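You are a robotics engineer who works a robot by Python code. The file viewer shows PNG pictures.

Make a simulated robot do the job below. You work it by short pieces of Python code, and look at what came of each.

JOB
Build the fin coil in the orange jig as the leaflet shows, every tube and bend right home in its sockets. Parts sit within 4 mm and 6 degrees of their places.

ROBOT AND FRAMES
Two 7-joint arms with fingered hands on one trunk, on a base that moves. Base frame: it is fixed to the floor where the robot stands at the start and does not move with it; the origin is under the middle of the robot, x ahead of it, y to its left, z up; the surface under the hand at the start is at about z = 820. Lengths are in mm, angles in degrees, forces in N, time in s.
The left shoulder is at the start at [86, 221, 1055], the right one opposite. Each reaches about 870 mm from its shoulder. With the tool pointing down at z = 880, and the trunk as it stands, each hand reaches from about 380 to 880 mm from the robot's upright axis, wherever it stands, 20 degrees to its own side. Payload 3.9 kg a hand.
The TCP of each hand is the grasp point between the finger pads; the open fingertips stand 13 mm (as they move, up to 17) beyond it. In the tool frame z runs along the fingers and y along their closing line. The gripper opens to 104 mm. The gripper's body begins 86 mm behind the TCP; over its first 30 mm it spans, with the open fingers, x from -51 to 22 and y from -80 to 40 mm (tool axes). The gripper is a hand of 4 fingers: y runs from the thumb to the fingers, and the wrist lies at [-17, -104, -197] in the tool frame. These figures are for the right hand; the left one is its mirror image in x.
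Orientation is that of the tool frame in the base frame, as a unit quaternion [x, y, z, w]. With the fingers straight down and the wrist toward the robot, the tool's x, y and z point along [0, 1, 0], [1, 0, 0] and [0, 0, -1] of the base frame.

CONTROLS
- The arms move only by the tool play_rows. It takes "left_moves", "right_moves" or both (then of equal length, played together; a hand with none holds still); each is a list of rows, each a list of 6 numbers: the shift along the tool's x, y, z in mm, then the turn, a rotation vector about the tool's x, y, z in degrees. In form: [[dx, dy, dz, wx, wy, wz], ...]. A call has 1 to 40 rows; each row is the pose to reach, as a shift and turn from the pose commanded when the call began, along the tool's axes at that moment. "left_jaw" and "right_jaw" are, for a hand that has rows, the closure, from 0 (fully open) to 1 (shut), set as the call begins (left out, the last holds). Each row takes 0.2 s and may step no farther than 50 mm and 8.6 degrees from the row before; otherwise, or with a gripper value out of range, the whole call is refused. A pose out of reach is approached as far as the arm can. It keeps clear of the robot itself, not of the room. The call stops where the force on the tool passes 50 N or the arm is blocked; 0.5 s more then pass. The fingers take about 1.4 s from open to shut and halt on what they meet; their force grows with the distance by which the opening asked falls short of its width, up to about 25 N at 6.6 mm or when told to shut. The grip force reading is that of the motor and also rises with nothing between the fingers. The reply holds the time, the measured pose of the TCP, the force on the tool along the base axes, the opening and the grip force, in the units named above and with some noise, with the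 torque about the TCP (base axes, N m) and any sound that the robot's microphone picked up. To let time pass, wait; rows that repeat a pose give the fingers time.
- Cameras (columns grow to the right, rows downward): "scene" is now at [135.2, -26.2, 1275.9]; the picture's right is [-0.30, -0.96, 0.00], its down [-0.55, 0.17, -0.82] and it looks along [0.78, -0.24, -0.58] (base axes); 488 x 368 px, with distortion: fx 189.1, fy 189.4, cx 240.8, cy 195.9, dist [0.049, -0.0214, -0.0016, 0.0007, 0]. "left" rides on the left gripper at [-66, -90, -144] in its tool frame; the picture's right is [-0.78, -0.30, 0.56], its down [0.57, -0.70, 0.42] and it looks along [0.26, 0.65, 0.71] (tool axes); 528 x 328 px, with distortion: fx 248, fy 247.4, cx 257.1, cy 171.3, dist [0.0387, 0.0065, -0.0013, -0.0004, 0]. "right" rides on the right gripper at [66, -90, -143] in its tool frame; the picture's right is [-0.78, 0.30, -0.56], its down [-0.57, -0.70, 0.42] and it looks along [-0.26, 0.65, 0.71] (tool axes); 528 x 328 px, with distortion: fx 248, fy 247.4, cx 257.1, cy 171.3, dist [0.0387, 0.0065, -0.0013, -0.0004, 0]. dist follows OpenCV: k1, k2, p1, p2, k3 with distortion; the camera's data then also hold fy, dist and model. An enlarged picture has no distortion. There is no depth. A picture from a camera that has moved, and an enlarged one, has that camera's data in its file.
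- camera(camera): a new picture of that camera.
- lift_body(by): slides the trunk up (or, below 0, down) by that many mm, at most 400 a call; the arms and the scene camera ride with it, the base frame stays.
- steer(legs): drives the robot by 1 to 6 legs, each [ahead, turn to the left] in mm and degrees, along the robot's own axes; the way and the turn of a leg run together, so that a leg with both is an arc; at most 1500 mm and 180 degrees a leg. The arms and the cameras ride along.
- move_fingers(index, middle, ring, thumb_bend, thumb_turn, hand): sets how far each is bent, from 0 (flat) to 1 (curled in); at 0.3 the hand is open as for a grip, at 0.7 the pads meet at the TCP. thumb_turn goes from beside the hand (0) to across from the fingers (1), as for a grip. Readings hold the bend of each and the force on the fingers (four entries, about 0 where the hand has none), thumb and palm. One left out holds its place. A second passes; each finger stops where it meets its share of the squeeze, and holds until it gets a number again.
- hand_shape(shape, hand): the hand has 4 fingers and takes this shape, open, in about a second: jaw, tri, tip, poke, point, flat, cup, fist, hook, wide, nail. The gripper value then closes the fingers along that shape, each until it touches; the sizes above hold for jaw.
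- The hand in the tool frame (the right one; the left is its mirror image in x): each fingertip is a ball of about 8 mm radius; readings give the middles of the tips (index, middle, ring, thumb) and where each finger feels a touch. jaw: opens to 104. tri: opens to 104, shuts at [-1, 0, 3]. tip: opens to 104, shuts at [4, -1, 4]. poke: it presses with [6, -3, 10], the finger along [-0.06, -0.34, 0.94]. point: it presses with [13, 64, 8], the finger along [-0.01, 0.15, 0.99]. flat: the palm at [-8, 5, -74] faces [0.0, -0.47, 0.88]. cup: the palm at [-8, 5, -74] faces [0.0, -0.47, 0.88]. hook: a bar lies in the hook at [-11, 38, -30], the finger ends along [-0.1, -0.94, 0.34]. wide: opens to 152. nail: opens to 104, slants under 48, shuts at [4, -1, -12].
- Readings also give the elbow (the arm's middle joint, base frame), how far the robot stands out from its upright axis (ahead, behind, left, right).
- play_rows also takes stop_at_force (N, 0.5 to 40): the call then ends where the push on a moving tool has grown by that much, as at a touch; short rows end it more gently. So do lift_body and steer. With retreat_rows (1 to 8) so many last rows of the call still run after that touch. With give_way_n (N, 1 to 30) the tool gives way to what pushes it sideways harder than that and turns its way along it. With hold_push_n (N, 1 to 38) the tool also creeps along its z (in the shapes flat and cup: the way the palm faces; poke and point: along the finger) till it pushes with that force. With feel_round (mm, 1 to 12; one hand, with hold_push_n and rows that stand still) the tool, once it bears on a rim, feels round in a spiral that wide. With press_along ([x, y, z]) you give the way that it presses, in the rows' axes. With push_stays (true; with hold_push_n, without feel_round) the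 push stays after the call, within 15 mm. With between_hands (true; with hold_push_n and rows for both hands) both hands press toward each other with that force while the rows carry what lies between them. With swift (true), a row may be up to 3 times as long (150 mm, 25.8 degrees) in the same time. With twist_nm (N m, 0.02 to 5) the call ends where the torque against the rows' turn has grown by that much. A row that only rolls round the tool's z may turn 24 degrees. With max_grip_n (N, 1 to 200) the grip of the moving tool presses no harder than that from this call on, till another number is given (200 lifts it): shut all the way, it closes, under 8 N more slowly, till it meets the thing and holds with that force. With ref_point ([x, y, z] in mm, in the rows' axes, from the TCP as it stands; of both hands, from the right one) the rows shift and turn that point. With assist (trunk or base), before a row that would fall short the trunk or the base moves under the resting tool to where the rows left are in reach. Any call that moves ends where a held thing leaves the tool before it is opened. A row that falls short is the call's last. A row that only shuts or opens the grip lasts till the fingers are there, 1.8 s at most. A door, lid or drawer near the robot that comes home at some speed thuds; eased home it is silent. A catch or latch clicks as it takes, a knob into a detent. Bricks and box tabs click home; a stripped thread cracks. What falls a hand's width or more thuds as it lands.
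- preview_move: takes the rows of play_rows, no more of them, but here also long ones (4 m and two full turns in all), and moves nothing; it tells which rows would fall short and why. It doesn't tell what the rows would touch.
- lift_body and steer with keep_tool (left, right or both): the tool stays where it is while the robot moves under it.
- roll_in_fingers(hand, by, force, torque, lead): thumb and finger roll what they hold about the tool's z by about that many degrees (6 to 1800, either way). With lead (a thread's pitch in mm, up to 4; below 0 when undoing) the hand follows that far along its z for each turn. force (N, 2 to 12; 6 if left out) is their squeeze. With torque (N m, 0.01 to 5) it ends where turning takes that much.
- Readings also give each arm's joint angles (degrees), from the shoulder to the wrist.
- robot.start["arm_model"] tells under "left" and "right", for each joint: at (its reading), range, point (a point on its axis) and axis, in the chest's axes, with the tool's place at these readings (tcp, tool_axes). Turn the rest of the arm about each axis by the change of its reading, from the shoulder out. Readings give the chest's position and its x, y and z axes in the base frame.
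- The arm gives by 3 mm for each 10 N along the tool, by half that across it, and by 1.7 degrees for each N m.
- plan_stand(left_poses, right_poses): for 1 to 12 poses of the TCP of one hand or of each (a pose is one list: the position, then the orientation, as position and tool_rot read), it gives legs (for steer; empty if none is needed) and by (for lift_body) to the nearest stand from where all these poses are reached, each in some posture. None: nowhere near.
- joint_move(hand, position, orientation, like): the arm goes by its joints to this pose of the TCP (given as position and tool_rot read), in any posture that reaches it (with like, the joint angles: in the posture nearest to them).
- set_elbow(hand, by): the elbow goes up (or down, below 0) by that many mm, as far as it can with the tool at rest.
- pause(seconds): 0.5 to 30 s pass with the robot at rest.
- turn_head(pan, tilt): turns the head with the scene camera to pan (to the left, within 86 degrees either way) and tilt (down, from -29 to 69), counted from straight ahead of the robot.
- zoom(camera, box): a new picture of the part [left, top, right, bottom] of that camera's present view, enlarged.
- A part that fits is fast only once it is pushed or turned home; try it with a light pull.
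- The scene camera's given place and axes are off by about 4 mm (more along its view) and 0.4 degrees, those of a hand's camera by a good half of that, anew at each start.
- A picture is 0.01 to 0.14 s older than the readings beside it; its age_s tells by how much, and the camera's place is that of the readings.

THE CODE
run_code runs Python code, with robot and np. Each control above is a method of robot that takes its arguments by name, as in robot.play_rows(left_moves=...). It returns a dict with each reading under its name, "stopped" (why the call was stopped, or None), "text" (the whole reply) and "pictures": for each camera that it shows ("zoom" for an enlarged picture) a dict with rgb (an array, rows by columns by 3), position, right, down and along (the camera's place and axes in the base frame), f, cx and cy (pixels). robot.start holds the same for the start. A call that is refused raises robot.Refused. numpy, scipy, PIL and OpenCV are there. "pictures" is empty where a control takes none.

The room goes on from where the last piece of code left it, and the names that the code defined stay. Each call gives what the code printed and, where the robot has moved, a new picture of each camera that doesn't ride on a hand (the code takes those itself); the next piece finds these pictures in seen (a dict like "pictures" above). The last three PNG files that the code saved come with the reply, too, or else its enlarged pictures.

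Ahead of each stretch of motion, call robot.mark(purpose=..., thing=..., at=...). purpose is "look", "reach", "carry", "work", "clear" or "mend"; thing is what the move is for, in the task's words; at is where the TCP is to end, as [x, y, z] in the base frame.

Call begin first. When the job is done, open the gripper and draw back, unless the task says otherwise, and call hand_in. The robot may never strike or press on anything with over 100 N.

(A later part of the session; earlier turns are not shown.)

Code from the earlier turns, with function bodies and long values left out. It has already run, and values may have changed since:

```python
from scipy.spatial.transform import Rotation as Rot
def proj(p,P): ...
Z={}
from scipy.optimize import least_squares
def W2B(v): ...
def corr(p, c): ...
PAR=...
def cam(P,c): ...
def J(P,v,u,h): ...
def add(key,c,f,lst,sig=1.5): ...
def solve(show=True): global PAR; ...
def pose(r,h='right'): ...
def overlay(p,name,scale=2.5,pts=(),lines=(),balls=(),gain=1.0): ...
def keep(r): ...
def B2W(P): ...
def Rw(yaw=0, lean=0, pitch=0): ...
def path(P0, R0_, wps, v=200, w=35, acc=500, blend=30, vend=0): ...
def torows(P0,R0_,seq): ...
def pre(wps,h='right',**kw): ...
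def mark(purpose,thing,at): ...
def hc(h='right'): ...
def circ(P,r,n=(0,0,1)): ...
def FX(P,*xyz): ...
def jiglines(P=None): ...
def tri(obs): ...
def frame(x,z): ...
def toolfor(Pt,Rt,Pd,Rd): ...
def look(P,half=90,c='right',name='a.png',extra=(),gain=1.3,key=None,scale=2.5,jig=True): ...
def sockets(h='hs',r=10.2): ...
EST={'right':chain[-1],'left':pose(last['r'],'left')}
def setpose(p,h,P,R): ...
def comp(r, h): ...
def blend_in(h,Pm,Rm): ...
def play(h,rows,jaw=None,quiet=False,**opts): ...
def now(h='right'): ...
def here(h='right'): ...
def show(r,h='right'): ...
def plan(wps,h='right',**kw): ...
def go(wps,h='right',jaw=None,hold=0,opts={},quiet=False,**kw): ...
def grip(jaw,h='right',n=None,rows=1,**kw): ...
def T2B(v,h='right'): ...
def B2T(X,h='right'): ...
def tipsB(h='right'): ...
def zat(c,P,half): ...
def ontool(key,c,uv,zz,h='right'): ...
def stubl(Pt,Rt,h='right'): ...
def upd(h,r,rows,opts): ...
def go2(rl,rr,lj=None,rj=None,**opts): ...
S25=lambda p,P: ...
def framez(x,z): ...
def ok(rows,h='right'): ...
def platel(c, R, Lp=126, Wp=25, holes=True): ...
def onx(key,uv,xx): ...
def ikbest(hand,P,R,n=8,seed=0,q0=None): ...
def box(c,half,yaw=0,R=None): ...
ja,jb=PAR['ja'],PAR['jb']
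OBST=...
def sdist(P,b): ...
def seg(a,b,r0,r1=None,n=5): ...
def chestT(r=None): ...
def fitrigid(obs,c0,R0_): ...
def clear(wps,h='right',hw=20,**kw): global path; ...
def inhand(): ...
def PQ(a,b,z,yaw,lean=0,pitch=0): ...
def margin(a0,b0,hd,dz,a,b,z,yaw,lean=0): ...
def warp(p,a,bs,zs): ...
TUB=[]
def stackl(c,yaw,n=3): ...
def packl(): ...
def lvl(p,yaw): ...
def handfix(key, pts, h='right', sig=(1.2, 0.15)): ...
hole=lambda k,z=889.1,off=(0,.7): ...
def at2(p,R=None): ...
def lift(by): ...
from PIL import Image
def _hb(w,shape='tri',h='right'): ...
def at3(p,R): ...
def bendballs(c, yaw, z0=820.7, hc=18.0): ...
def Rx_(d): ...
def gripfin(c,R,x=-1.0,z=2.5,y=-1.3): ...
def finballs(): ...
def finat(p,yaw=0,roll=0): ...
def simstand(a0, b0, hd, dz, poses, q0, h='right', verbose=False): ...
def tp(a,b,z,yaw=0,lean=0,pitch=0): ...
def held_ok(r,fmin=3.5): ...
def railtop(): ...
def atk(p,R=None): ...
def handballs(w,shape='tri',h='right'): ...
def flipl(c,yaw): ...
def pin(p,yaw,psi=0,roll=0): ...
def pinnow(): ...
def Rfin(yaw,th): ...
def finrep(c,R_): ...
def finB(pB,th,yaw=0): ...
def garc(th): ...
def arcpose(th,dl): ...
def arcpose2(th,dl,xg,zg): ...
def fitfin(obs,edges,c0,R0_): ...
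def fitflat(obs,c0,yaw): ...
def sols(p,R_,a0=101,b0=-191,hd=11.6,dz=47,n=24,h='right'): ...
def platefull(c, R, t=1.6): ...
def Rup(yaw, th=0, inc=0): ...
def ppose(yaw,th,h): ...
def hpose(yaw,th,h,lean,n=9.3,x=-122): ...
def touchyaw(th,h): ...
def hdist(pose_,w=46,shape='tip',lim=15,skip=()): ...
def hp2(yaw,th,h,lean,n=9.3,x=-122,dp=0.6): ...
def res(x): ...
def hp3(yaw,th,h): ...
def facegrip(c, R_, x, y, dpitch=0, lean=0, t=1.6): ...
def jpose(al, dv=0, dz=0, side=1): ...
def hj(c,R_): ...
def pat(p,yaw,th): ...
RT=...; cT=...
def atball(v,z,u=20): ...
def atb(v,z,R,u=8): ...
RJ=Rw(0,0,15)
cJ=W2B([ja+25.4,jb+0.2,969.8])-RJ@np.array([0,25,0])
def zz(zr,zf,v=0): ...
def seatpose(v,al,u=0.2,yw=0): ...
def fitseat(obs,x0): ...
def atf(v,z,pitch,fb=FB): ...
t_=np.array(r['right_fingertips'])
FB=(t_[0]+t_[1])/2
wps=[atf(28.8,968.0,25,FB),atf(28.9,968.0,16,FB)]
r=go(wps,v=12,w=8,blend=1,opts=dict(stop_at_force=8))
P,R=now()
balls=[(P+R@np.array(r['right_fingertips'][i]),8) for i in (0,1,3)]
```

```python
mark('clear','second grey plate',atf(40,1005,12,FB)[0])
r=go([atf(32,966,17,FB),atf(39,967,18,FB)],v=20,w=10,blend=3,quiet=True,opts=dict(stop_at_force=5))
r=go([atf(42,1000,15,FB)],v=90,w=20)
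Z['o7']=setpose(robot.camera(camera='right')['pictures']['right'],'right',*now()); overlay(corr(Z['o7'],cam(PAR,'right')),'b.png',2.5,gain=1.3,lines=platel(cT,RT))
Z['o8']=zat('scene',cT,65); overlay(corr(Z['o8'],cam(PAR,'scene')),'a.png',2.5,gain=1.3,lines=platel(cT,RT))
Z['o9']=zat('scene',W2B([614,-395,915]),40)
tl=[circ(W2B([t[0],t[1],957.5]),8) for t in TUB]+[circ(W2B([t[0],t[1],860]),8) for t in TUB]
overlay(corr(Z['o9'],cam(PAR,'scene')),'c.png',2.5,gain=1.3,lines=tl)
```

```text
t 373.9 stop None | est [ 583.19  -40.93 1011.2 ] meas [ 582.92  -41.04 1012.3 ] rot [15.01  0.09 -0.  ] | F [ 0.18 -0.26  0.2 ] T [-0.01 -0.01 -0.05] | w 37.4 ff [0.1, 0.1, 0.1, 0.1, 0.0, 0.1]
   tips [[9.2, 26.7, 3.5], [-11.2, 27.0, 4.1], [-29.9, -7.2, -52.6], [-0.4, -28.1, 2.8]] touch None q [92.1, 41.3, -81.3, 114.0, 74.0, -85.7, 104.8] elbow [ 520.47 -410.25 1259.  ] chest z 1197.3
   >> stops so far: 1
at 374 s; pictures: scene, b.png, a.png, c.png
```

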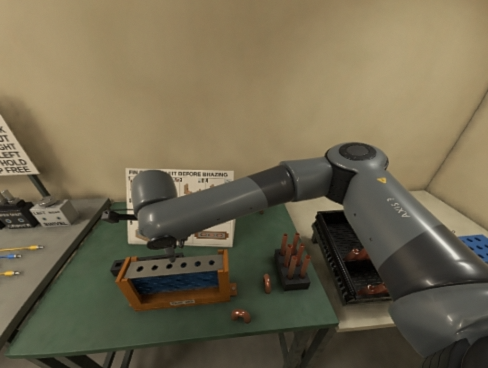

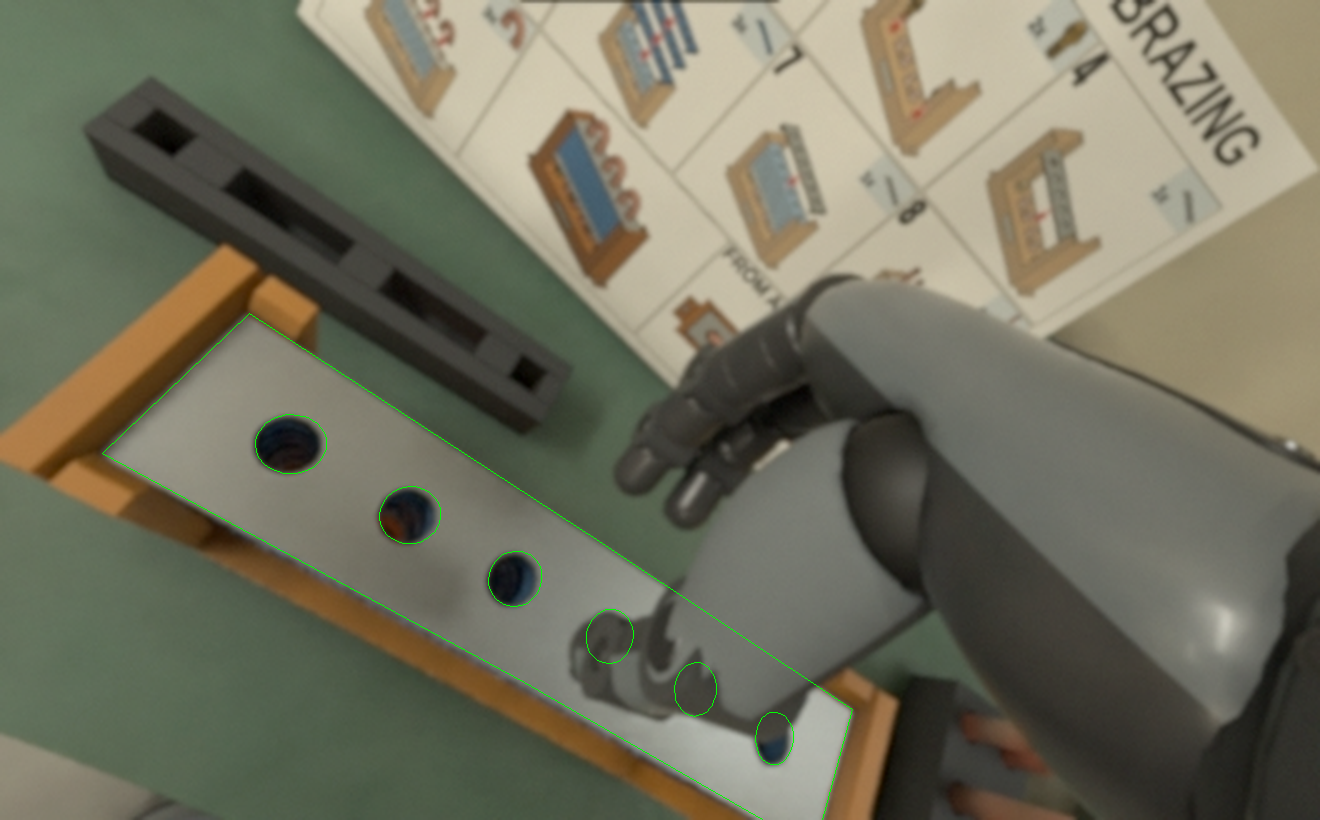

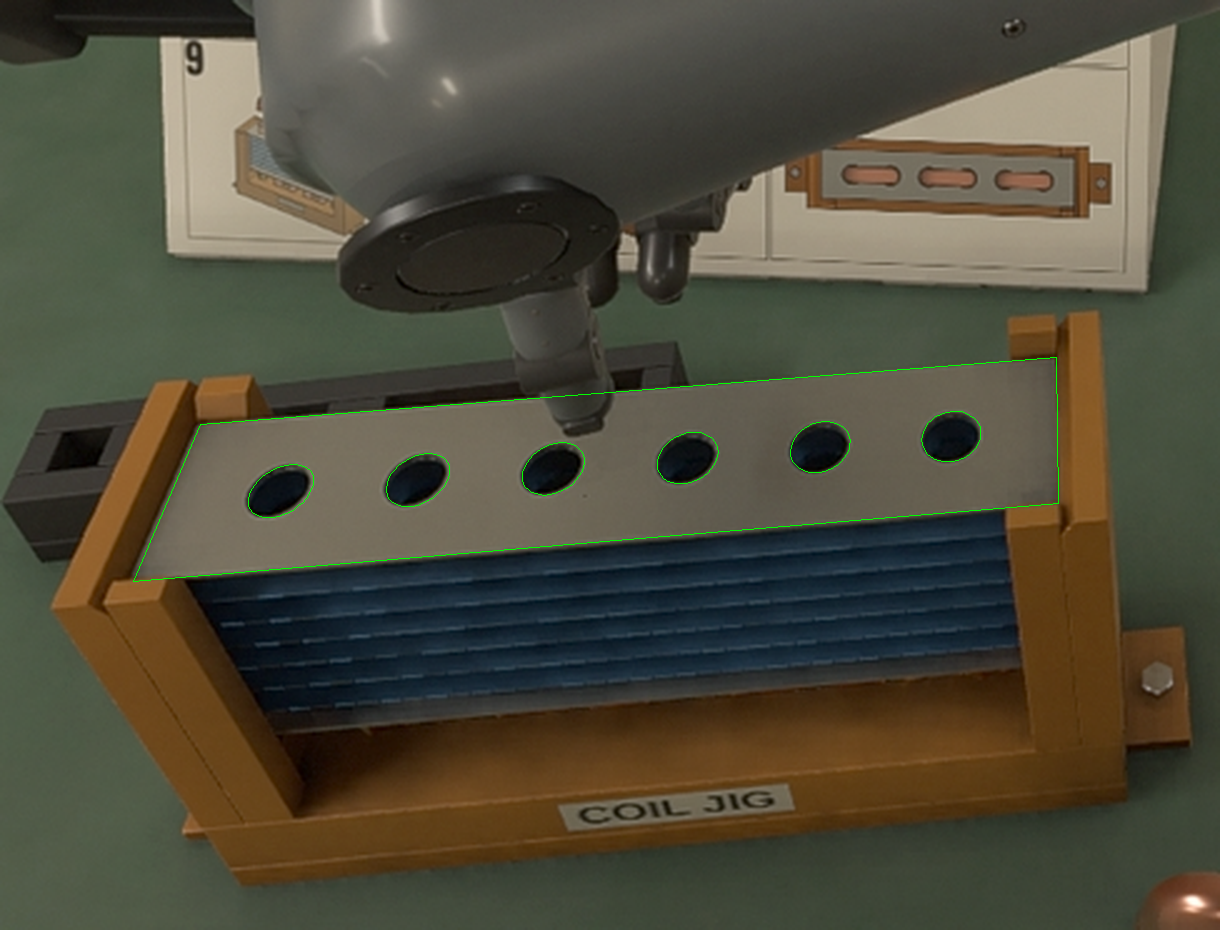

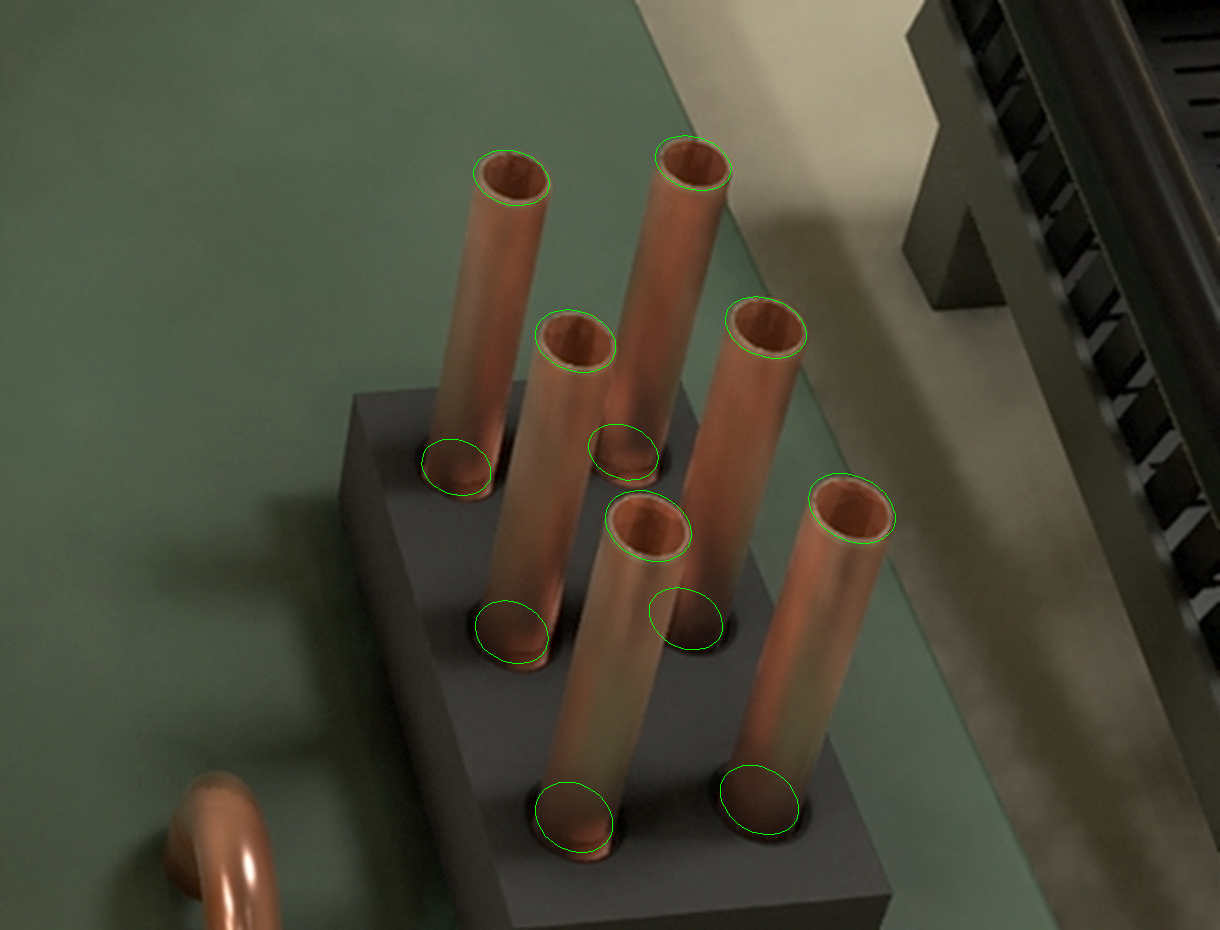

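```python
from scipy.ndimage import gaussian_filter, map_coordinates
OBST['coil']=(np.array([ja,jb,923.6]),np.array([25,126,46.6]),np.eye(3))
def edgefit(ps,curves,x0,rng_=(10,5,3,2),prior=None,sm=1.2):
    # ps: list of corrected pictures; curves(x,p)-> list of (Nx3 polyline); fits x so that the curves lie on colour edges
    ims=[np.stack([gaussian_filter(np.sqrt(p['rgb'][...,k].astype(float)),sm) for k in range(3)],-1) for p in ps]; x=np.array(x0,float)
    for rr in rng_:
        T=[]
        for p,im in zip(ps,ims):
            for L in curves(x,p):
                q=proj(p,np.array(L)); d=np.gradient(q,axis=0); d/=np.linalg.norm(d,axis=1)[:,None]+1e-9; n=np.c_[-d[:,1],d[:,0]]
                s=np.arange(-rr-1,rr+1.01,0.25); pts=q[:,None,:]+s[None,:,None]*n[:,None,:]
                v=np.stack([map_coordinates(im[...,k],[pts[...,1],pts[...,0]],order=1,mode='nearest') for k in range(3)],-1)
                g=np.linalg.norm(v[:,8:]-v[:,:-8],axis=-1); j=g.argmax(1); w=g.max(1)
                ins=(q[:,0]>3)&(q[:,0]<im.shape[1]-4)&(q[:,1]>3)&(q[:,1]<im.shape[0]-4)&(j>0)&(j<g.shape[1]-1)
                T.append((q+s[4:-4][j][:,None]*n,n,np.clip(w/0.6,0,1)*ins))
        def res(x):
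            o=[]; i=0
            for p in ps:
                for L in curves(x,p):
                    t,n,w=T[i]; i+=1; o.append(w*((proj(p,np.array(L))-t)*n).sum(1))
            if prior is not None: o.append((x-x0)/np.array(prior))
            return np.concatenate(o)
        s_=least_squares(res,x,loss='soft_l1',f_scale=0.5); x=s_.x
    return x,float(np.median(np.abs(s_.fun[s_.fun!=0])))
def cp(k,c): return corr(Z[k],cam(PAR,c))
# holes of the top plate
def holecurves(x,p,ks=range(6)): return [circ(W2B([ja+x[0]+x[2]*(2.5-k)/2.5,jb+x[1]+38*(2.5-k),970.2]),x[3]) for k in ks]
print(edgefit([cp('o8','scene')],holecurves,[0,0,0,8.3],(4,3,2)))
print(edgefit([cp('o7','right')],lambda x,p:holecurves(x,p,(0,1,2)),[0,0,0,8.3],(4,3,2),prior=(9,9,.1,9)))
TUB2=[]
for t in TUB:
    x,e=edgefit([cp('o9','scene')],lambda x,p:[circ(W2B([x[0],x[1],957.5]),x[2])],[t[0],t[1],7.6],(3,2,2)); print(x,e); TUB2.append(x[:2])
def tubeat(p,yaw,G=np.array([-1.2,0.3,3.5]),tilt=None):
    R_=Rw(yaw); return (np.array(p,float)-B2W(R_@G),R_)
for i,t in enumerate(TUB):
    for yw in (60,75,120):
        o=simstand(101,-191,11.6,148,[tubeat((t[0],t[1],950),yw),tubeat((t[0],t[1],1090),yw)],[85,70,-90,120,100,-40,10]); print(i,yw,[(round(e,1),round(m),q.round().tolist()) for e,m,q,_,_ in o])
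for k in (0,5):
    for yw in (0,35,60):
        o=simstand(101,-191,11.6,148,[tubeat((ja,jb+38*(2.5-k),z),yw) for z in (1105,983)],[92,41,-81,114,74,-85,100]); print('hole',k,yw,[(round(e,1),round(m),q.round().tolist()) for e,m,q,_,_ in o])
```

```text
(array([-0.16,  0.78,  0.04,  8.01]), 0.24747996362190988)
(array([-0.78,  0.88,  0.02,  7.72]), 0.24165531609469781)
[ 658.83 -375.7     6.46] 0.23375632718357076
[ 613.94 -375.58    6.44] 0.24427936618051999
[ 569.7  -376.14    7.06] 0.3030546222126364
[ 658.92 -415.69    6.51] 0.227479728222311
[ 613.89 -415.61    6.35] 0.2361423430533235
[ 568.94 -415.59    6.28] 0.2216086200525732
0 60 [(np.float64(0.0), 20, [69.0, 102.0, -81.0, 124.0, 108.0, -34.0, -20.0]), (np.float64(0.0), 22, [79.0, 108.0, -70.0, 122.0, 121.0, -53.0, -19.0])]
0 75 [(np.float64(0.0), 28, [65.0, 98.0, -74.0, 116.0, 123.0, -44.0, -45.0]), (np.float64(0.0), 29, [74.0, 103.0, -64.0, 115.0, 130.0, -61.0, -38.0])]
0 120 [(np.float64(0.0), 34, [59.0, 81.0, -60.0, 96.0, 130.0, -80.0, -85.0]), (np.float64(0.0), 22, [69.0, 85.0, -52.0, 95.0, 136.0, -93.0, -76.0])]
1 60 [(np.float64(0.0), 10, [69.0, 109.0, -84.0, 134.0, 105.0, -31.0, -17.0]), (np.float64(0.0), 12, [82.0, 116.0, -72.0, 132.0, 123.0, -51.0, -18.0])]
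1 75 [(np.float64(0.0), 18, [68.0, 105.0, -80.0, 126.0, 123.0, -40.0, -43.0]), (np.float64(0.0), 19, [80.0, 111.0, -69.0, 125.0, 133.0, -58.0, -38.0])]
1 120 [(np.float64(0.0), 31, [60.0, 89.0, -64.0, 108.0, 133.0, -74.0, -84.0]), (np.float64(0.0), 23, [69.0, 94.0, -54.0, 106.0, 141.0, -89.0, -75.0])]
2 60 [(np.float64(0.0), 1, [69.0, 117.0, -87.0, 143.0, 101.0, -29.0, -15.0]), (np.float64(0.0), 3, [85.0, 124.0, -74.0, 141.0, 125.0, -51.0, -18.0])]
2 75 [(np.float64(0.0), 8, [71.0, 113.0, -84.0, 136.0, 121.0, -37.0, -42.0]), (np.float64(0.0), 10, [85.0, 120.0, -73.0, 134.0, 135.0, -57.0, -37.0])]
2 120 [(np.float64(0.0), 25, [62.0, 97.0, -68.0, 119.0, 135.0, -69.0, -84.0]), (np.float64(0.0), 19, [72.0, 102.0, -58.0, 116.0, 145.0, -84.0, -76.0])]
3 60 [(np.float64(0.0), 23, [68.0, 105.0, -81.0, 121.0, 117.0, -36.0, -32.0]), (np.float64(0.0), 25, [79.0, 111.0, -71.0, 119.0, 126.0, -55.0, -27.0])]
3 75 [(np.float64(0.0), 31, [64.0, 101.0, -74.0, 113.0, 129.0, -47.0, -53.0]), (np.float64(0.0), 30, [74.0, 106.0, -65.0, 112.0, 134.0, -64.0, -45.0])]
3 120 [(np.float64(0.0), 33, [59.0, 85.0, -61.0, 94.0, 131.0, -82.0, -91.0]), (np.float64(0.0), 19, [68.0, 88.0, -53.0, 92.0, 137.0, -96.0, -81.0])]
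4 60 [(np.float64(0.0), 13, [70.0, 113.0, -86.0, 131.0, 115.0, -33.0, -30.0]), (np.float64(0.0), 15, [83.0, 120.0, -75.0, 129.0, 127.0, -54.0, -27.0])]
4 75 [(np.float64(0.0), 21, [69.0, 109.0, -82.0, 123.0, 130.0, -43.0, -53.0]), (np.float64(0.0), 22, [81.0, 115.0, -72.0, 122.0, 136.0, -61.0, -45.0])]
4 120 [(np.float64(0.0), 29, [59.0, 93.0, -65.0, 106.0, 135.0, -76.0, -90.0]), (np.float64(0.0), 22, [69.0, 98.0, -56.0, 104.0, 142.0, -91.0, -81.0])]
5 60 [(np.float64(0.0), 4, [71.0, 121.0, -89.0, 140.0, 114.0, -31.0, -29.0]), (np.float64(0.0), 7, [86.0, 128.0, -77.0, 137.0, 129.0, -54.0, -27.0])]
5 75 [(np.float64(0.0), 12, [73.0, 117.0, -88.0, 132.0, 129.0, -41.0, -53.0]), (np.float64(0.0), 13, [87.0, 124.0, -77.0, 131.0, 138.0, -61.0, -44.0])]
5 120 [(np.float64(0.0), 27, [62.0, 101.0, -71.0, 116.0, 137.0, -71.0, -91.0]), (np.float64(0.0), 17, [73.0, 107.0, -62.0, 114.0, 147.0, -87.0, -82.0])]
hole 0 0 [(np.float64(0.0), 29, [116.0, 27.0, -87.0, 103.0, 80.0, -86.0, 112.0]), (np.float64(0.0), 35, [108.0, 21.0, -97.0, 104.0, 68.0, -80.0, 121.0])]
hole 0 35 [(np.float64(0.0), 33, [102.0, 36.0, -78.0, 111.0, 69.0, -73.0, 79.0]), (np.float64(0.0), 33, [93.0, 32.0, -89.0, 111.0, 52.0, -67.0, 87.0])]
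hole 0 60 [(np.float64(0.0), 34, [95.0, 39.0, -72.0, 110.0, 75.0, -63.0, 49.0]), (np.float64(0.0), 33, [85.0, 36.0, -83.0, 111.0, 57.0, -55.0, 55.0])]
hole 5 0 [(np.float64(0.0), 6, [106.0, 65.0, -84.0, 138.0, 75.0, -87.0, 109.0]), (np.float64(0.0), 5, [94.0, 58.0, -96.0, 139.0, 52.0, -84.0, 118.0])]
hole 5 35 [(np.float64(0.0), 3, [89.0, 74.0, -70.0, 141.0, 72.0, -70.0, 70.0]), (np.float64(0.0), 3, [75.0, 69.0, -82.0, 141.0, 45.0, -65.0, 77.0])]
hole 5 60 [(np.float64(0.0), 7, [85.0, 78.0, -65.0, 137.0, 86.0, -58.0, 36.0]), (np.float64(0.0), 6, [71.0, 73.0, -76.0, 138.0, 60.0, -50.0, 43.0])]
at 374 s; pictures: none, as the robot has not moved
```

```python
TUB2=[np.array(t) for t in ((658.8,-375.6),(613.9,-375.5),(569.4,-376.0),(658.9,-415.6),(613.8,-415.5),(569.1,-415.7))]
def pickpath(i,yaw):
    t=TUB2[i]; h=here(); g=tubeat((t[0],t[1],949.8),yaw); R0_=EST['right'][1]
    w=[]
    if h[2]<1010: w.append((h+[0,0,1016-h[2]],R0_))
    mid=tubeat((t[0]-0.25*(t[0]-h[0]),t[1]+0.25*(h[1]-t[1]),1018),yaw-5)
    return w+[mid,(g[0]+[0,0,34],g[1]),g]
def pick(i,yaw,run=True,jaw=0.72):
    w=pickpath(i,yaw); okk=clear(w,hw=22.5,v=260,w=40,lim=9,skip=('tube%d'%i,))
    if not(okk and run): return
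    mark('reach','copper tube',w[-1][0])
    r=go(w,jaw=jaw,v=260,w=40)
    d=w[-1][0]-here(); print('off',d)
    if np.linalg.norm(d)>1.3: r=go([w[-1]],v=30)
    return r
r=pick(0,62)
P,R=now(); balls=[(P+R@np.array(r['right_fingertips'][i]),8) for i in (0,1,3)]; t=TUB2[0]
Z['p1']=zat('right',W2B([t[0],t[1],930]),90); overlay(cp('p1','right'),'b.png',2.5,gain=1.3,lines=[circ(W2B([t[0],t[1],z]),8) for t in TUB2 for z in (957.5,860)],balls=balls)
```

```text
13 rows; near: {('tube3', 'thumb'): (1.7, 12)} | end q [ 71. 101. -84. 123. 111. -35. -24.]
t 377.4 stop None | est [ 657.37 -376.03  954.01] meas [ 656.92 -376.45  955.1 ] rot [  0.05  -0.1  -62.01] | F [-0.51 -0.77  0.1 ] T [ 0.02 -0.02  0.03] | w 30.0 ff [0.1, 0.0, 0.0, 0.0, 0.1, 0.0]
   tips [[9.1, 22.3, 3.8], [-11.5, 21.6, 3.1], [-29.9, -7.1, -54.1], [0.2, -22.8, 2.4]] touch None q [69.7, 101.8, -81.7, 123.1, 110.9, -35.7, -24.4] elbow [ 339.7  -647.61 1278.2 ] chest z 1196.8
   >> stops so far: 1
off [ 0.23  0.73 -0.71]
at 377 s; pictures: scene, b.png
```

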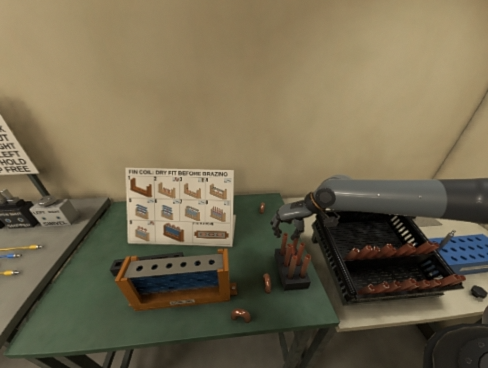

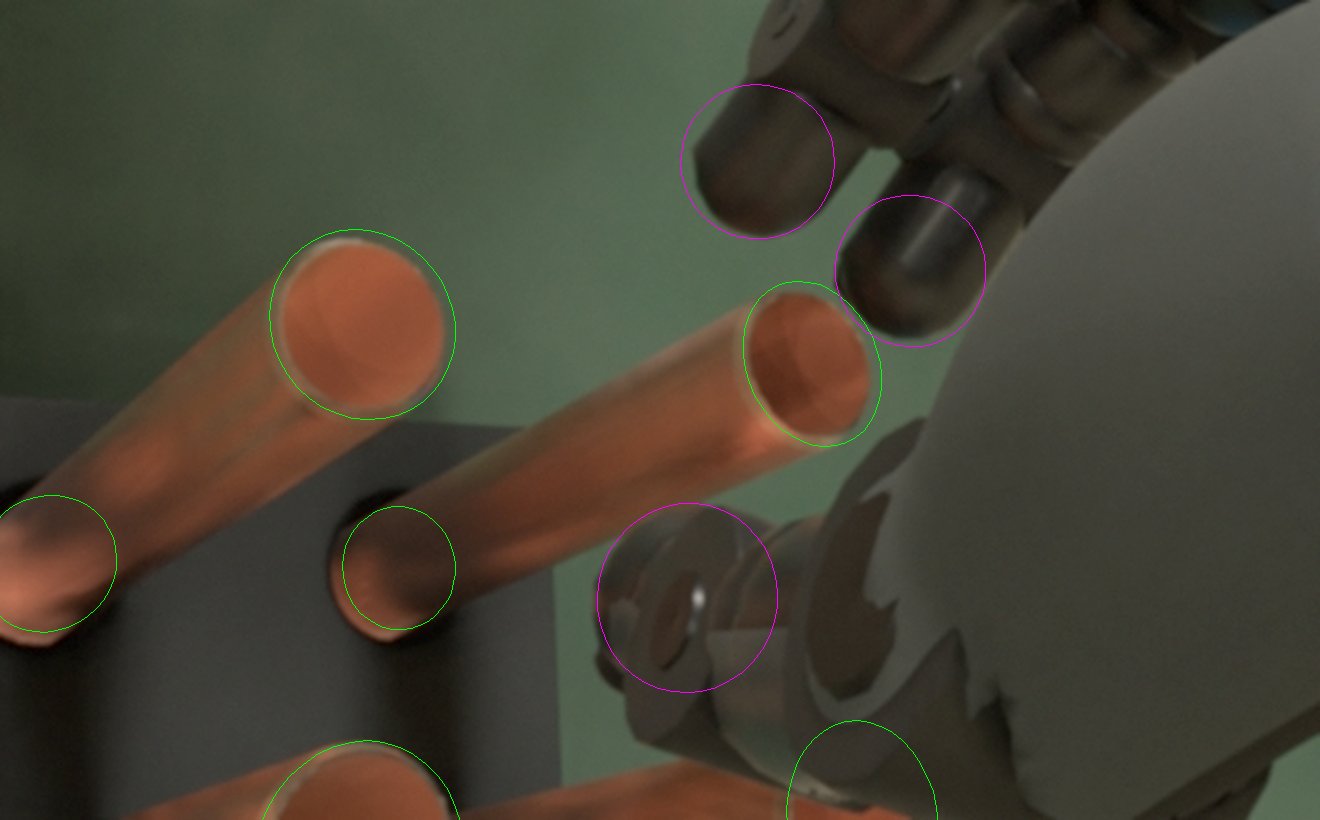

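```python
TB=np.array([-1.2,0.3,123.0]); TD=np.array([0,0,1.0])   # tube bottom and direction in the tool frame
def tubeballs(): 
    B=np.array([TB-TD*s for s in np.linspace(7,120,12)]); return B,np.full(len(B),8.0)
HOFF=np.array([-0.3,0.8])
def H(k,z=970.2): return np.array([ja+HOFF[0],jb+HOFF[1]+38*(2.5-k),z])
def tipat(p,yaw):
    ax=np.cross(TD,[0,0,1.]); Rc=Rot.from_rotvec(ax).as_matrix(); R_=Rw(yaw)@Rc
    return (np.array(p,float)-B2W(R_@TB),R_)
def carrypath(i,k,yaw0,yaw1,zh):
    h=here(); R0_=EST['right'][1]; t=TUB2[i]
    return [(h+[0,0,58],R0_),tipat((t[0]-0.15*(t[0]-ja),t[1]+45,960),yaw0-3),tipat((ja+0.3*(t[0]-ja),-225,1006),(yaw0+yaw1)/2),tipat(H(k,1003),yaw1),tipat(H(k,zh),yaw1)]
r=grip(1.0,n=16,rows=3)
OBST.pop('tube0')
w=carrypath(0,5,62,18,980)
okk=clear(w,hw=14,held=tubeballs(),v=240,w=40,lim=9); print(okk)
for yw in (0,10,18,30,60):
    ps=tipat(H(5,863),yw); print(yw,hdist(ps,26,'tri',lim=8))
```

```text
t 379.5 stop None | est [ 657.31 -376.28  954.21] meas [ 657.13 -376.08  954.7 ] rot [  0.07  -0.14 -62.02] | F [ 0.1  -0.16  0.27] T [ 0.04  0.   -0.04] | w 7.3 ff [7.8, 8.4, 0.0, 0.1, 14.2, 0.0]
   tips [[8.0, 8.8, 3.5], [-11.3, 9.3, 3.8], [-29.6, -6.2, -62.0], [0.3, -13.0, 2.3]] touch [[3.7, 5.9, 4.1], [-7.9, 5.0, 3.7], None, [-0.3, -8.0, 2.1]] q [69.7, 101.7, -81.8, 123.1, 110.9, -35.6, -24.4] elbow [ 342.81 -646.84 1276.5 ] chest z 1196.8
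   >> stops so far: 1
12 rows; near: {('rack', 'held'): (-21.3, 0), ('coil', 'held'): (8.8, 11)} | end q [ 94.  69. -75. 141.  68. -80.  90.]
True
0 {('rail-11', 'middle'): 2.9, ('coil', 'thumb'): 4.8, ('coil', 'index'): 3.8, ('coil', 'middle'): 3.8}
10 {('rail-11', 'middle'): 5.4, ('coil', 'thumb'): 4.8, ('coil', 'index'): 3.8, ('coil', 'middle'): 3.8}
18 {('rail-1-1', 'thumb'): 6.3, ('coil', 'thumb'): 4.8, ('coil', 'index'): 3.8, ('coil', 'middle'): 3.8}
30 {('rail-1-1', 'thumb'): 3.7, ('coil', 'thumb'): 4.8, ('coil', 'index'): 3.8, ('coil', 'middle'): 3.8}
60 {('wallR', 'thumb'): 7.0, ('rail-1-1', 'thumb'): 6.7, ('coil', 'thumb'): 4.8, ('coil', 'index'): 3.8, ('coil', 'middle'): 3.8}
at 380 s; pictures: scene
```

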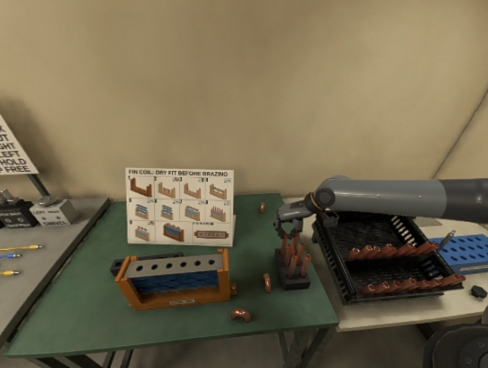

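```python
w=carrypath(0,5,62,60,980); BL=[20,40,40,18]
okk=clear(w,hw=14,held=tubeballs(),v=240,w=40,lim=9,blend=BL); print(okk)
mark('carry','copper tube',tipat(H(5,863),60)[0])
r=go(w,v=240,w=40,blend=BL)
def tubelines(Pb,d,p,r_=7.9,L=100):
    v=Pb-p['position']; e=np.cross(d,v); e/=np.linalg.norm(e); f=np.cross(e,d)
    if f@v>0: f=-f
    arc=[Pb+r_*(np.cos(t)*e+np.sin(t)*f) for t in np.linspace(0.25,np.pi-0.25,20)]
    return [[Pb-d*s+sg*r_*e for s in np.linspace(4,L,30)] for sg in (1,-1)]+[arc]
def look(k,tag):
    P,R=now(); Pb=P+R@TB; d=R@TD
    Z[tag+'h']=zat('right',W2B(H(k,975)+[0,10,0]),70); Z[tag+'s']=zat('scene',W2B(H(k,990)),18)
    for key,c,nm in ((tag+'h','right','b.png'),(tag+'s','scene','a.png')):
        p=cp(key,c); overlay(p,nm,2.5,gain=1.4,lines=tubelines(Pb,d,p)+[circ(W2B(H(j)),8.0) for j in range(6)])
look(5,'q1')
```

```text
11 rows; near: {('rack', 'held'): (-21.2, 0), ('coil', 'held'): (8.8, 10)} | end q [ 90.  79. -72. 138.  86. -54.  37.]
True
t 382.1 stop None | est [ 565.6  -135.83 1103.06] meas [ 566.05 -135.98 1103.6 ] rot [  0.01   0.02 -60.01] | F [ 0.63 -0.03 -1.1 ] T [ 0.02 -0.02  0.  ] | w 7.2 ff [8.1, 8.9, 0.1, 0.0, 14.0, 0.0]
   tips [[8.0, 8.8, 3.5], [-11.3, 9.3, 3.8], [-30.6, -4.8, -63.7], [0.3, -13.0, 2.3]] touch [[4.1, 5.8, 3.4], [-8.1, 5.8, 4.5], None, [0.0, -8.4, 1.7]] q [92.4, 79.3, -74.2, 137.7, 86.6, -52.9, 37.1] elbow [ 437.91 -575.45 1300.5 ] chest z 1196.8
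   >> stops so far: 1
at 382 s; pictures: scene, b.png, a.png
```

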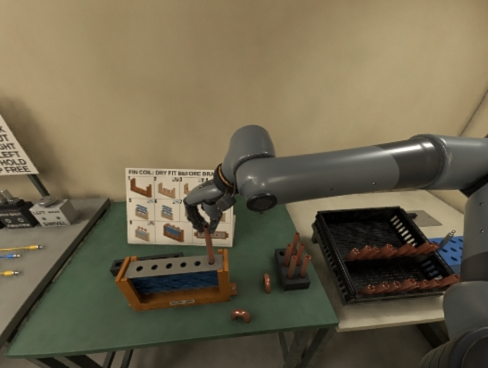

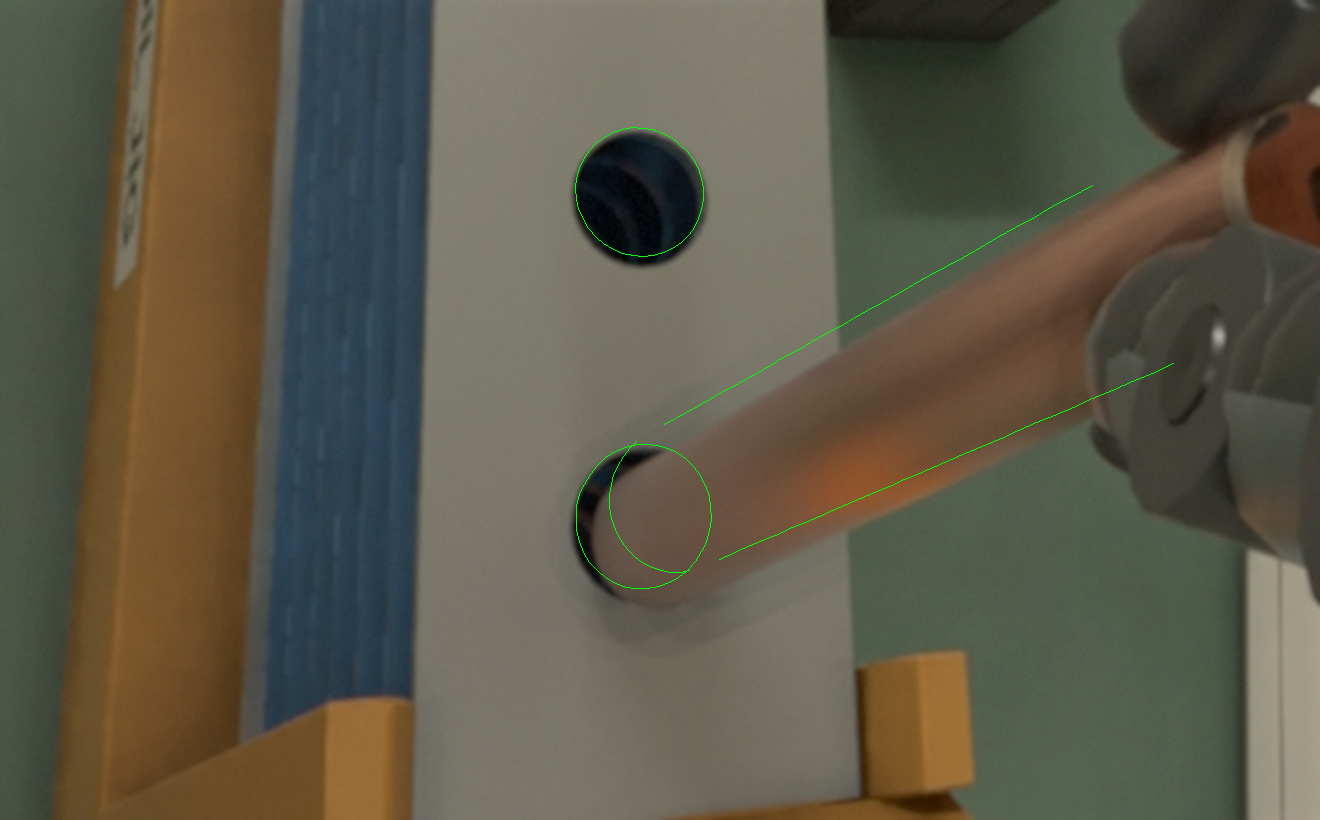

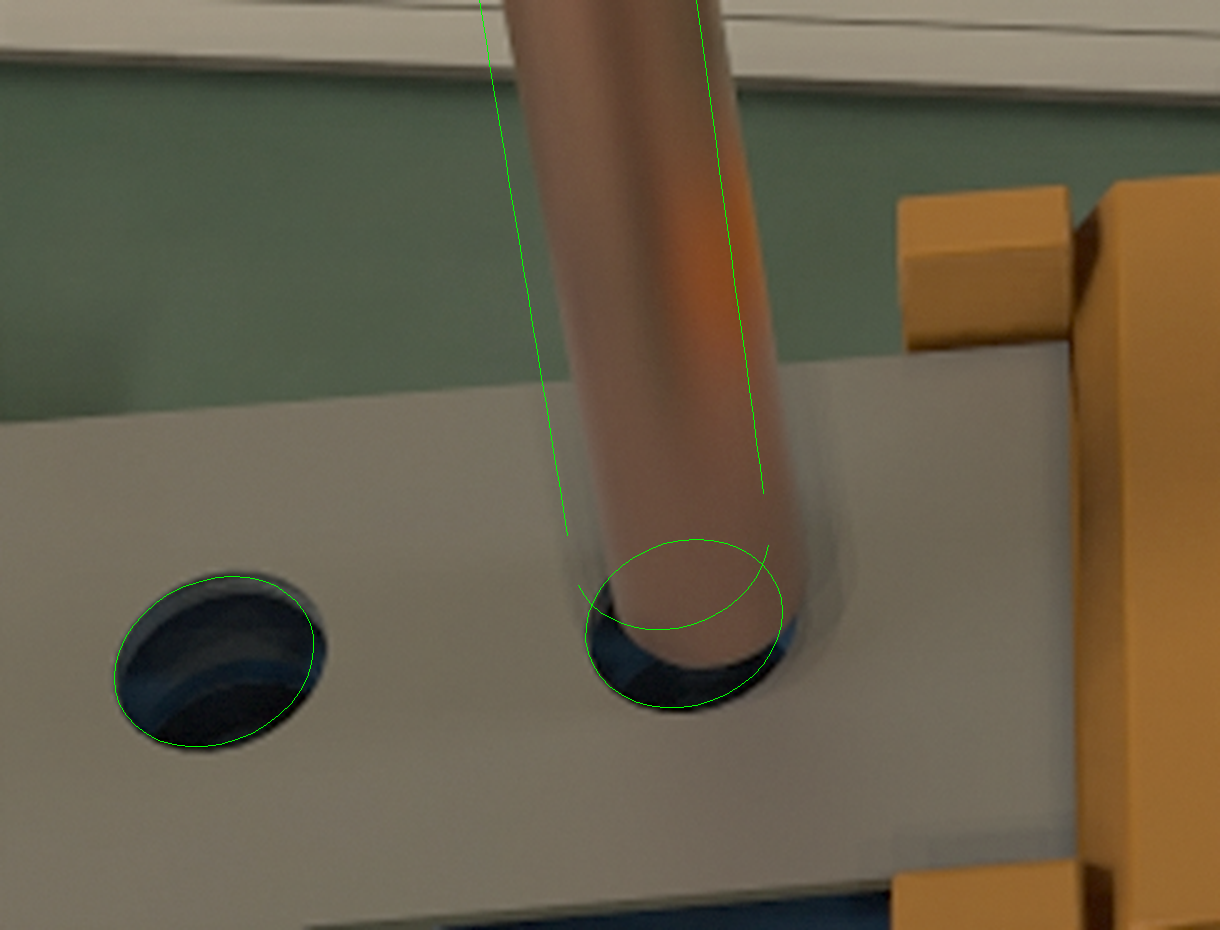

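```python
def tubelines(Pb,d,p,r_=8.0,L=70,rt=7.3,s0=6):
    v=Pb-p['position']; e=np.cross(d,v); e/=np.linalg.norm(e); f=np.cross(e,d)
    if f@v>0: f=-f
    arc=[Pb+rt*(np.cos(t)*e+np.sin(t)*f) for t in np.linspace(0.45,np.pi-0.45,30)]
    return [[Pb-d*s+sg*r_*e for s in np.linspace(s0,L,30)] for sg in (1,-1)]+[arc]
def regpic(key,c,ks,k):
    # shift the picture's place so that the free holes lie where the model has them
    p=cp(key,c)
    x,e=edgefit([p],lambda x,p:[circ(W2B(H(j)+[x[0],x[1],0]),x[2]) for j in ks],[0,0,8.3],(16,8,4,3),prior=(5,5,.3))
    p=dict(p); p['position']=p['position']-W2B([x[0],x[1],0]); return p,x,e
def fittube(k,tag,ks,first=(40,20,10,5,3),free=False):
    ph,xh,eh=regpic(tag+'h','right',ks,k); ps,xs,es=regpic(tag+'s','scene',ks,k); print('reg',xh.round(2),round(eh,2),xs.round(2),round(es,2))
    P,R=now(); P=P-W2B([xh[0],xh[1],0]); top=P+R@(TB-TD*119.5); Pb0=P+R@TB
    def geo(x):
        Pb=Pb0+W2B(x[:3]); tp_=top+W2B([x[3],x[4],0]); d=Pb-tp_; return Pb,d/np.linalg.norm(d)
    x,e=edgefit([ph,ps],lambda x,p:tubelines(*geo(x),p,x[5],62 if p is ph else 45,x[6]),[0,0,0,0,0,RT_[0],RT_[1]],first,prior=(20,20,20,3,3,1 if free else .02,1 if free else .02))
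    Pb,d=geo(x); print('fit',x.round(2),round(e,2),'tip-hole',(B2W(Pb)-H(k)).round(2),'dir',np.degrees(B2W(d)[:2]).round(2))
    for p,nm in ((ph,'b.png'),(ps,'a.png')): overlay(p,nm,2.5,gain=1.4,lines=tubelines(Pb,d,p,x[5],62,x[6])+[circ(W2B(H(j)),8.3) for j in range(6)])
    return B2W(Pb)-H(k),B2W(d),R.T@(Pb-P),R.T@d
RT_=[8.0,7.3]
TB=TB+now()[1].T@W2B([-1.5,-3,0])
off,dw,tb,td=fittube(5,'q1',(4,),first=(20,10,5,3),free=True); print(tb,td)
```

```text
reg [-0.06 -0.82  8.2 ] 0.25 [ 0.07 -0.48  8.45] 0.08
fit [-1.25 -0.67 -2.73  5.69  2.64  7.84  7.51] 0.68 tip-hole [-2.45 -2.67  7.13] dir [-3.27 -1.54]
[ -0.66  -4.25 125.73] [ 0.04 -0.05  1.  ]
at 382 s; pictures: b.png, a.png
```

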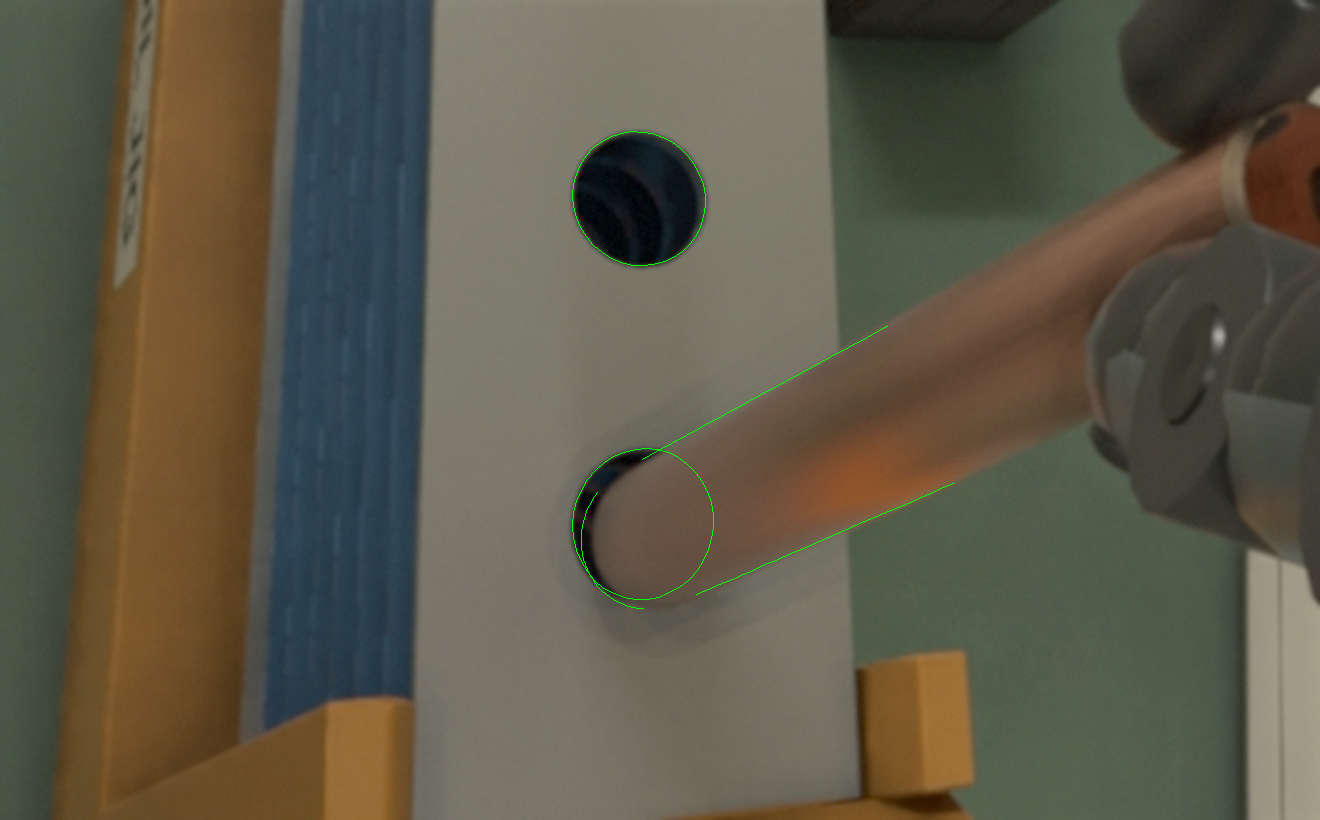

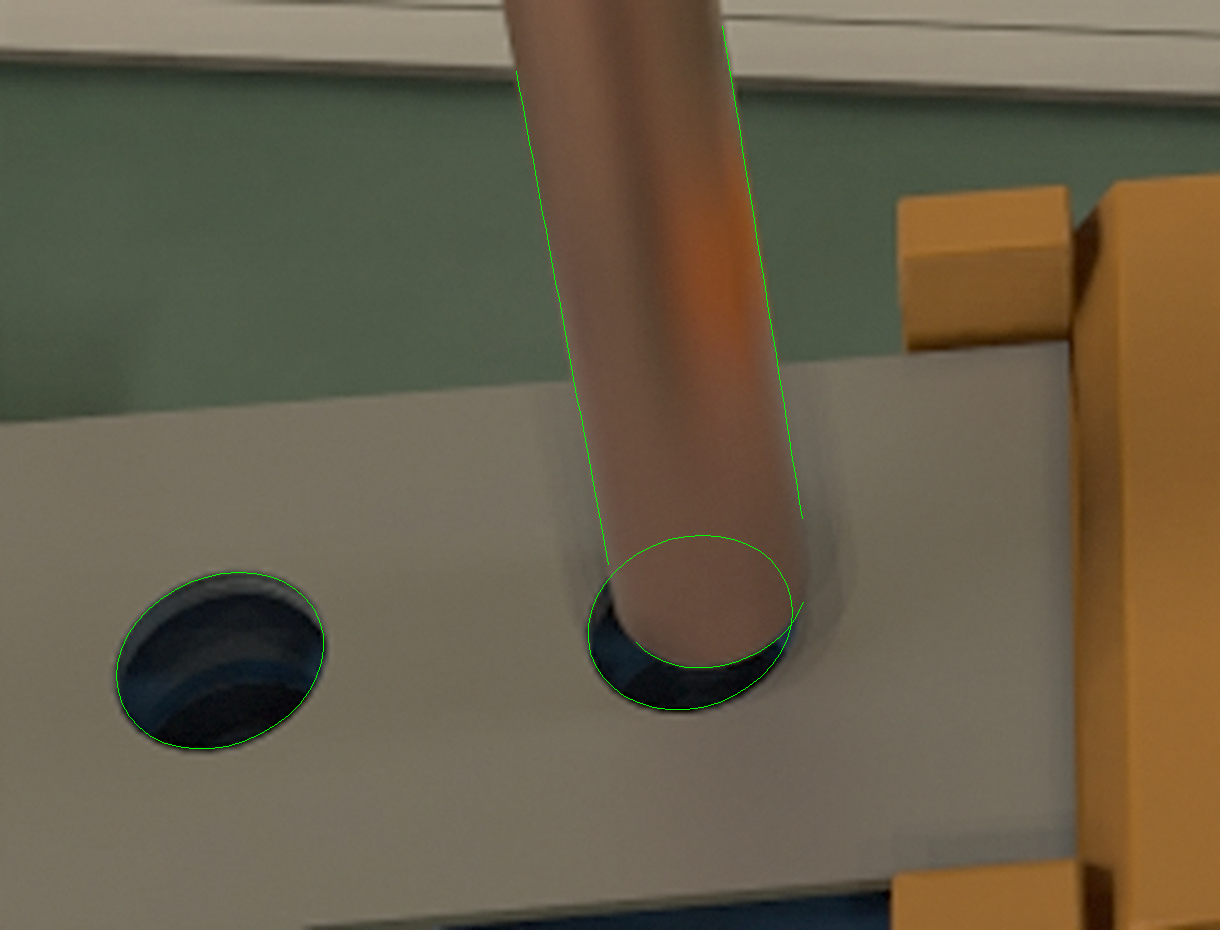

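```python
def coppered(p):
    q=dict(p); f=p['rgb'].astype(float); c=np.clip((f[...,0]-f[...,1]-0.25*(f[...,1]-f[...,2]))*8+40,0,200); q['rgb']=np.stack([c]*3,-1); return q
GT=np.array([-1.5,-0.7,3.5])
def fittube(k,tag,ks,x0=(0,0,0),first=(24,12,6,3),free=False,zs=20,views='hs'):
    ph,xh,eh=regpic(tag+'h','right',ks,k); ps,xs,es=regpic(tag+'s','scene',ks,k) if 's' in views else (ph,xh,eh); print('reg',xh.round(2),round(eh,2),xs.round(2),round(es,2))
    P,R=now(); P=P-W2B([xh[0],xh[1],0]); top=P+R@GT; Pb0=P+R@TB+W2B(x0)
    def geo(x):
        Pb=Pb0+W2B(x[:3]); tp_=top+W2B([x[3],x[4],0]); d=Pb-tp_; return Pb,d/np.linalg.norm(d)
    qh,qs=coppered(ph),coppered(ps)
    x,e=edgefit([qh,qs] if 's' in views else [qh],lambda x,p:tubelines(*geo(x),p,x[5],66 if p is qh else 45,x[6]),[0,0,0,0,0,RT_[0],RT_[1]],first,prior=(20,20,zs,.1,.1,1 if free else .02,1 if free else .02))
    Pb,d=geo(x); print('fit',x.round(2),round(e,2),'tip-hole',(B2W(Pb)-H(k)).round(2),'dir',np.degrees(B2W(d)[:2]).round(2),'tool',(R.T@(Pb-P)).round(2))
    for p,nm in ((ph,'b.png'),(ps,'a.png')): overlay(p,nm,2.5,gain=1.4,lines=tubelines(Pb,d,p,x[5],66,x[6])+[circ(W2B(H(j)),8.3) for j in range(6)])
    return B2W(Pb)-H(k),B2W(d),R.T@(Pb-P),R.T@d
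off,dw,tb,td=fittube(5,'q1',(4,),free=True)
Image.fromarray(coppered(cp('q1h','right'))['rgb'].astype(np.uint8)).resize((1056,656)).save('c.png')
```

```text
reg [-0.06 -0.82  8.2 ] 0.25 [ 0.07 -0.48  8.45] 0.08
fit [ 0.98 -0.15 -4.59  0.02 -0.52  7.94  7.92] 0.26 tip-hole [-0.23 -2.15  5.27] dir [-0.16 -0.73] tool [ -2.32  -2.69 127.59]
at 382 s; pictures: b.png, a.png, c.png
```

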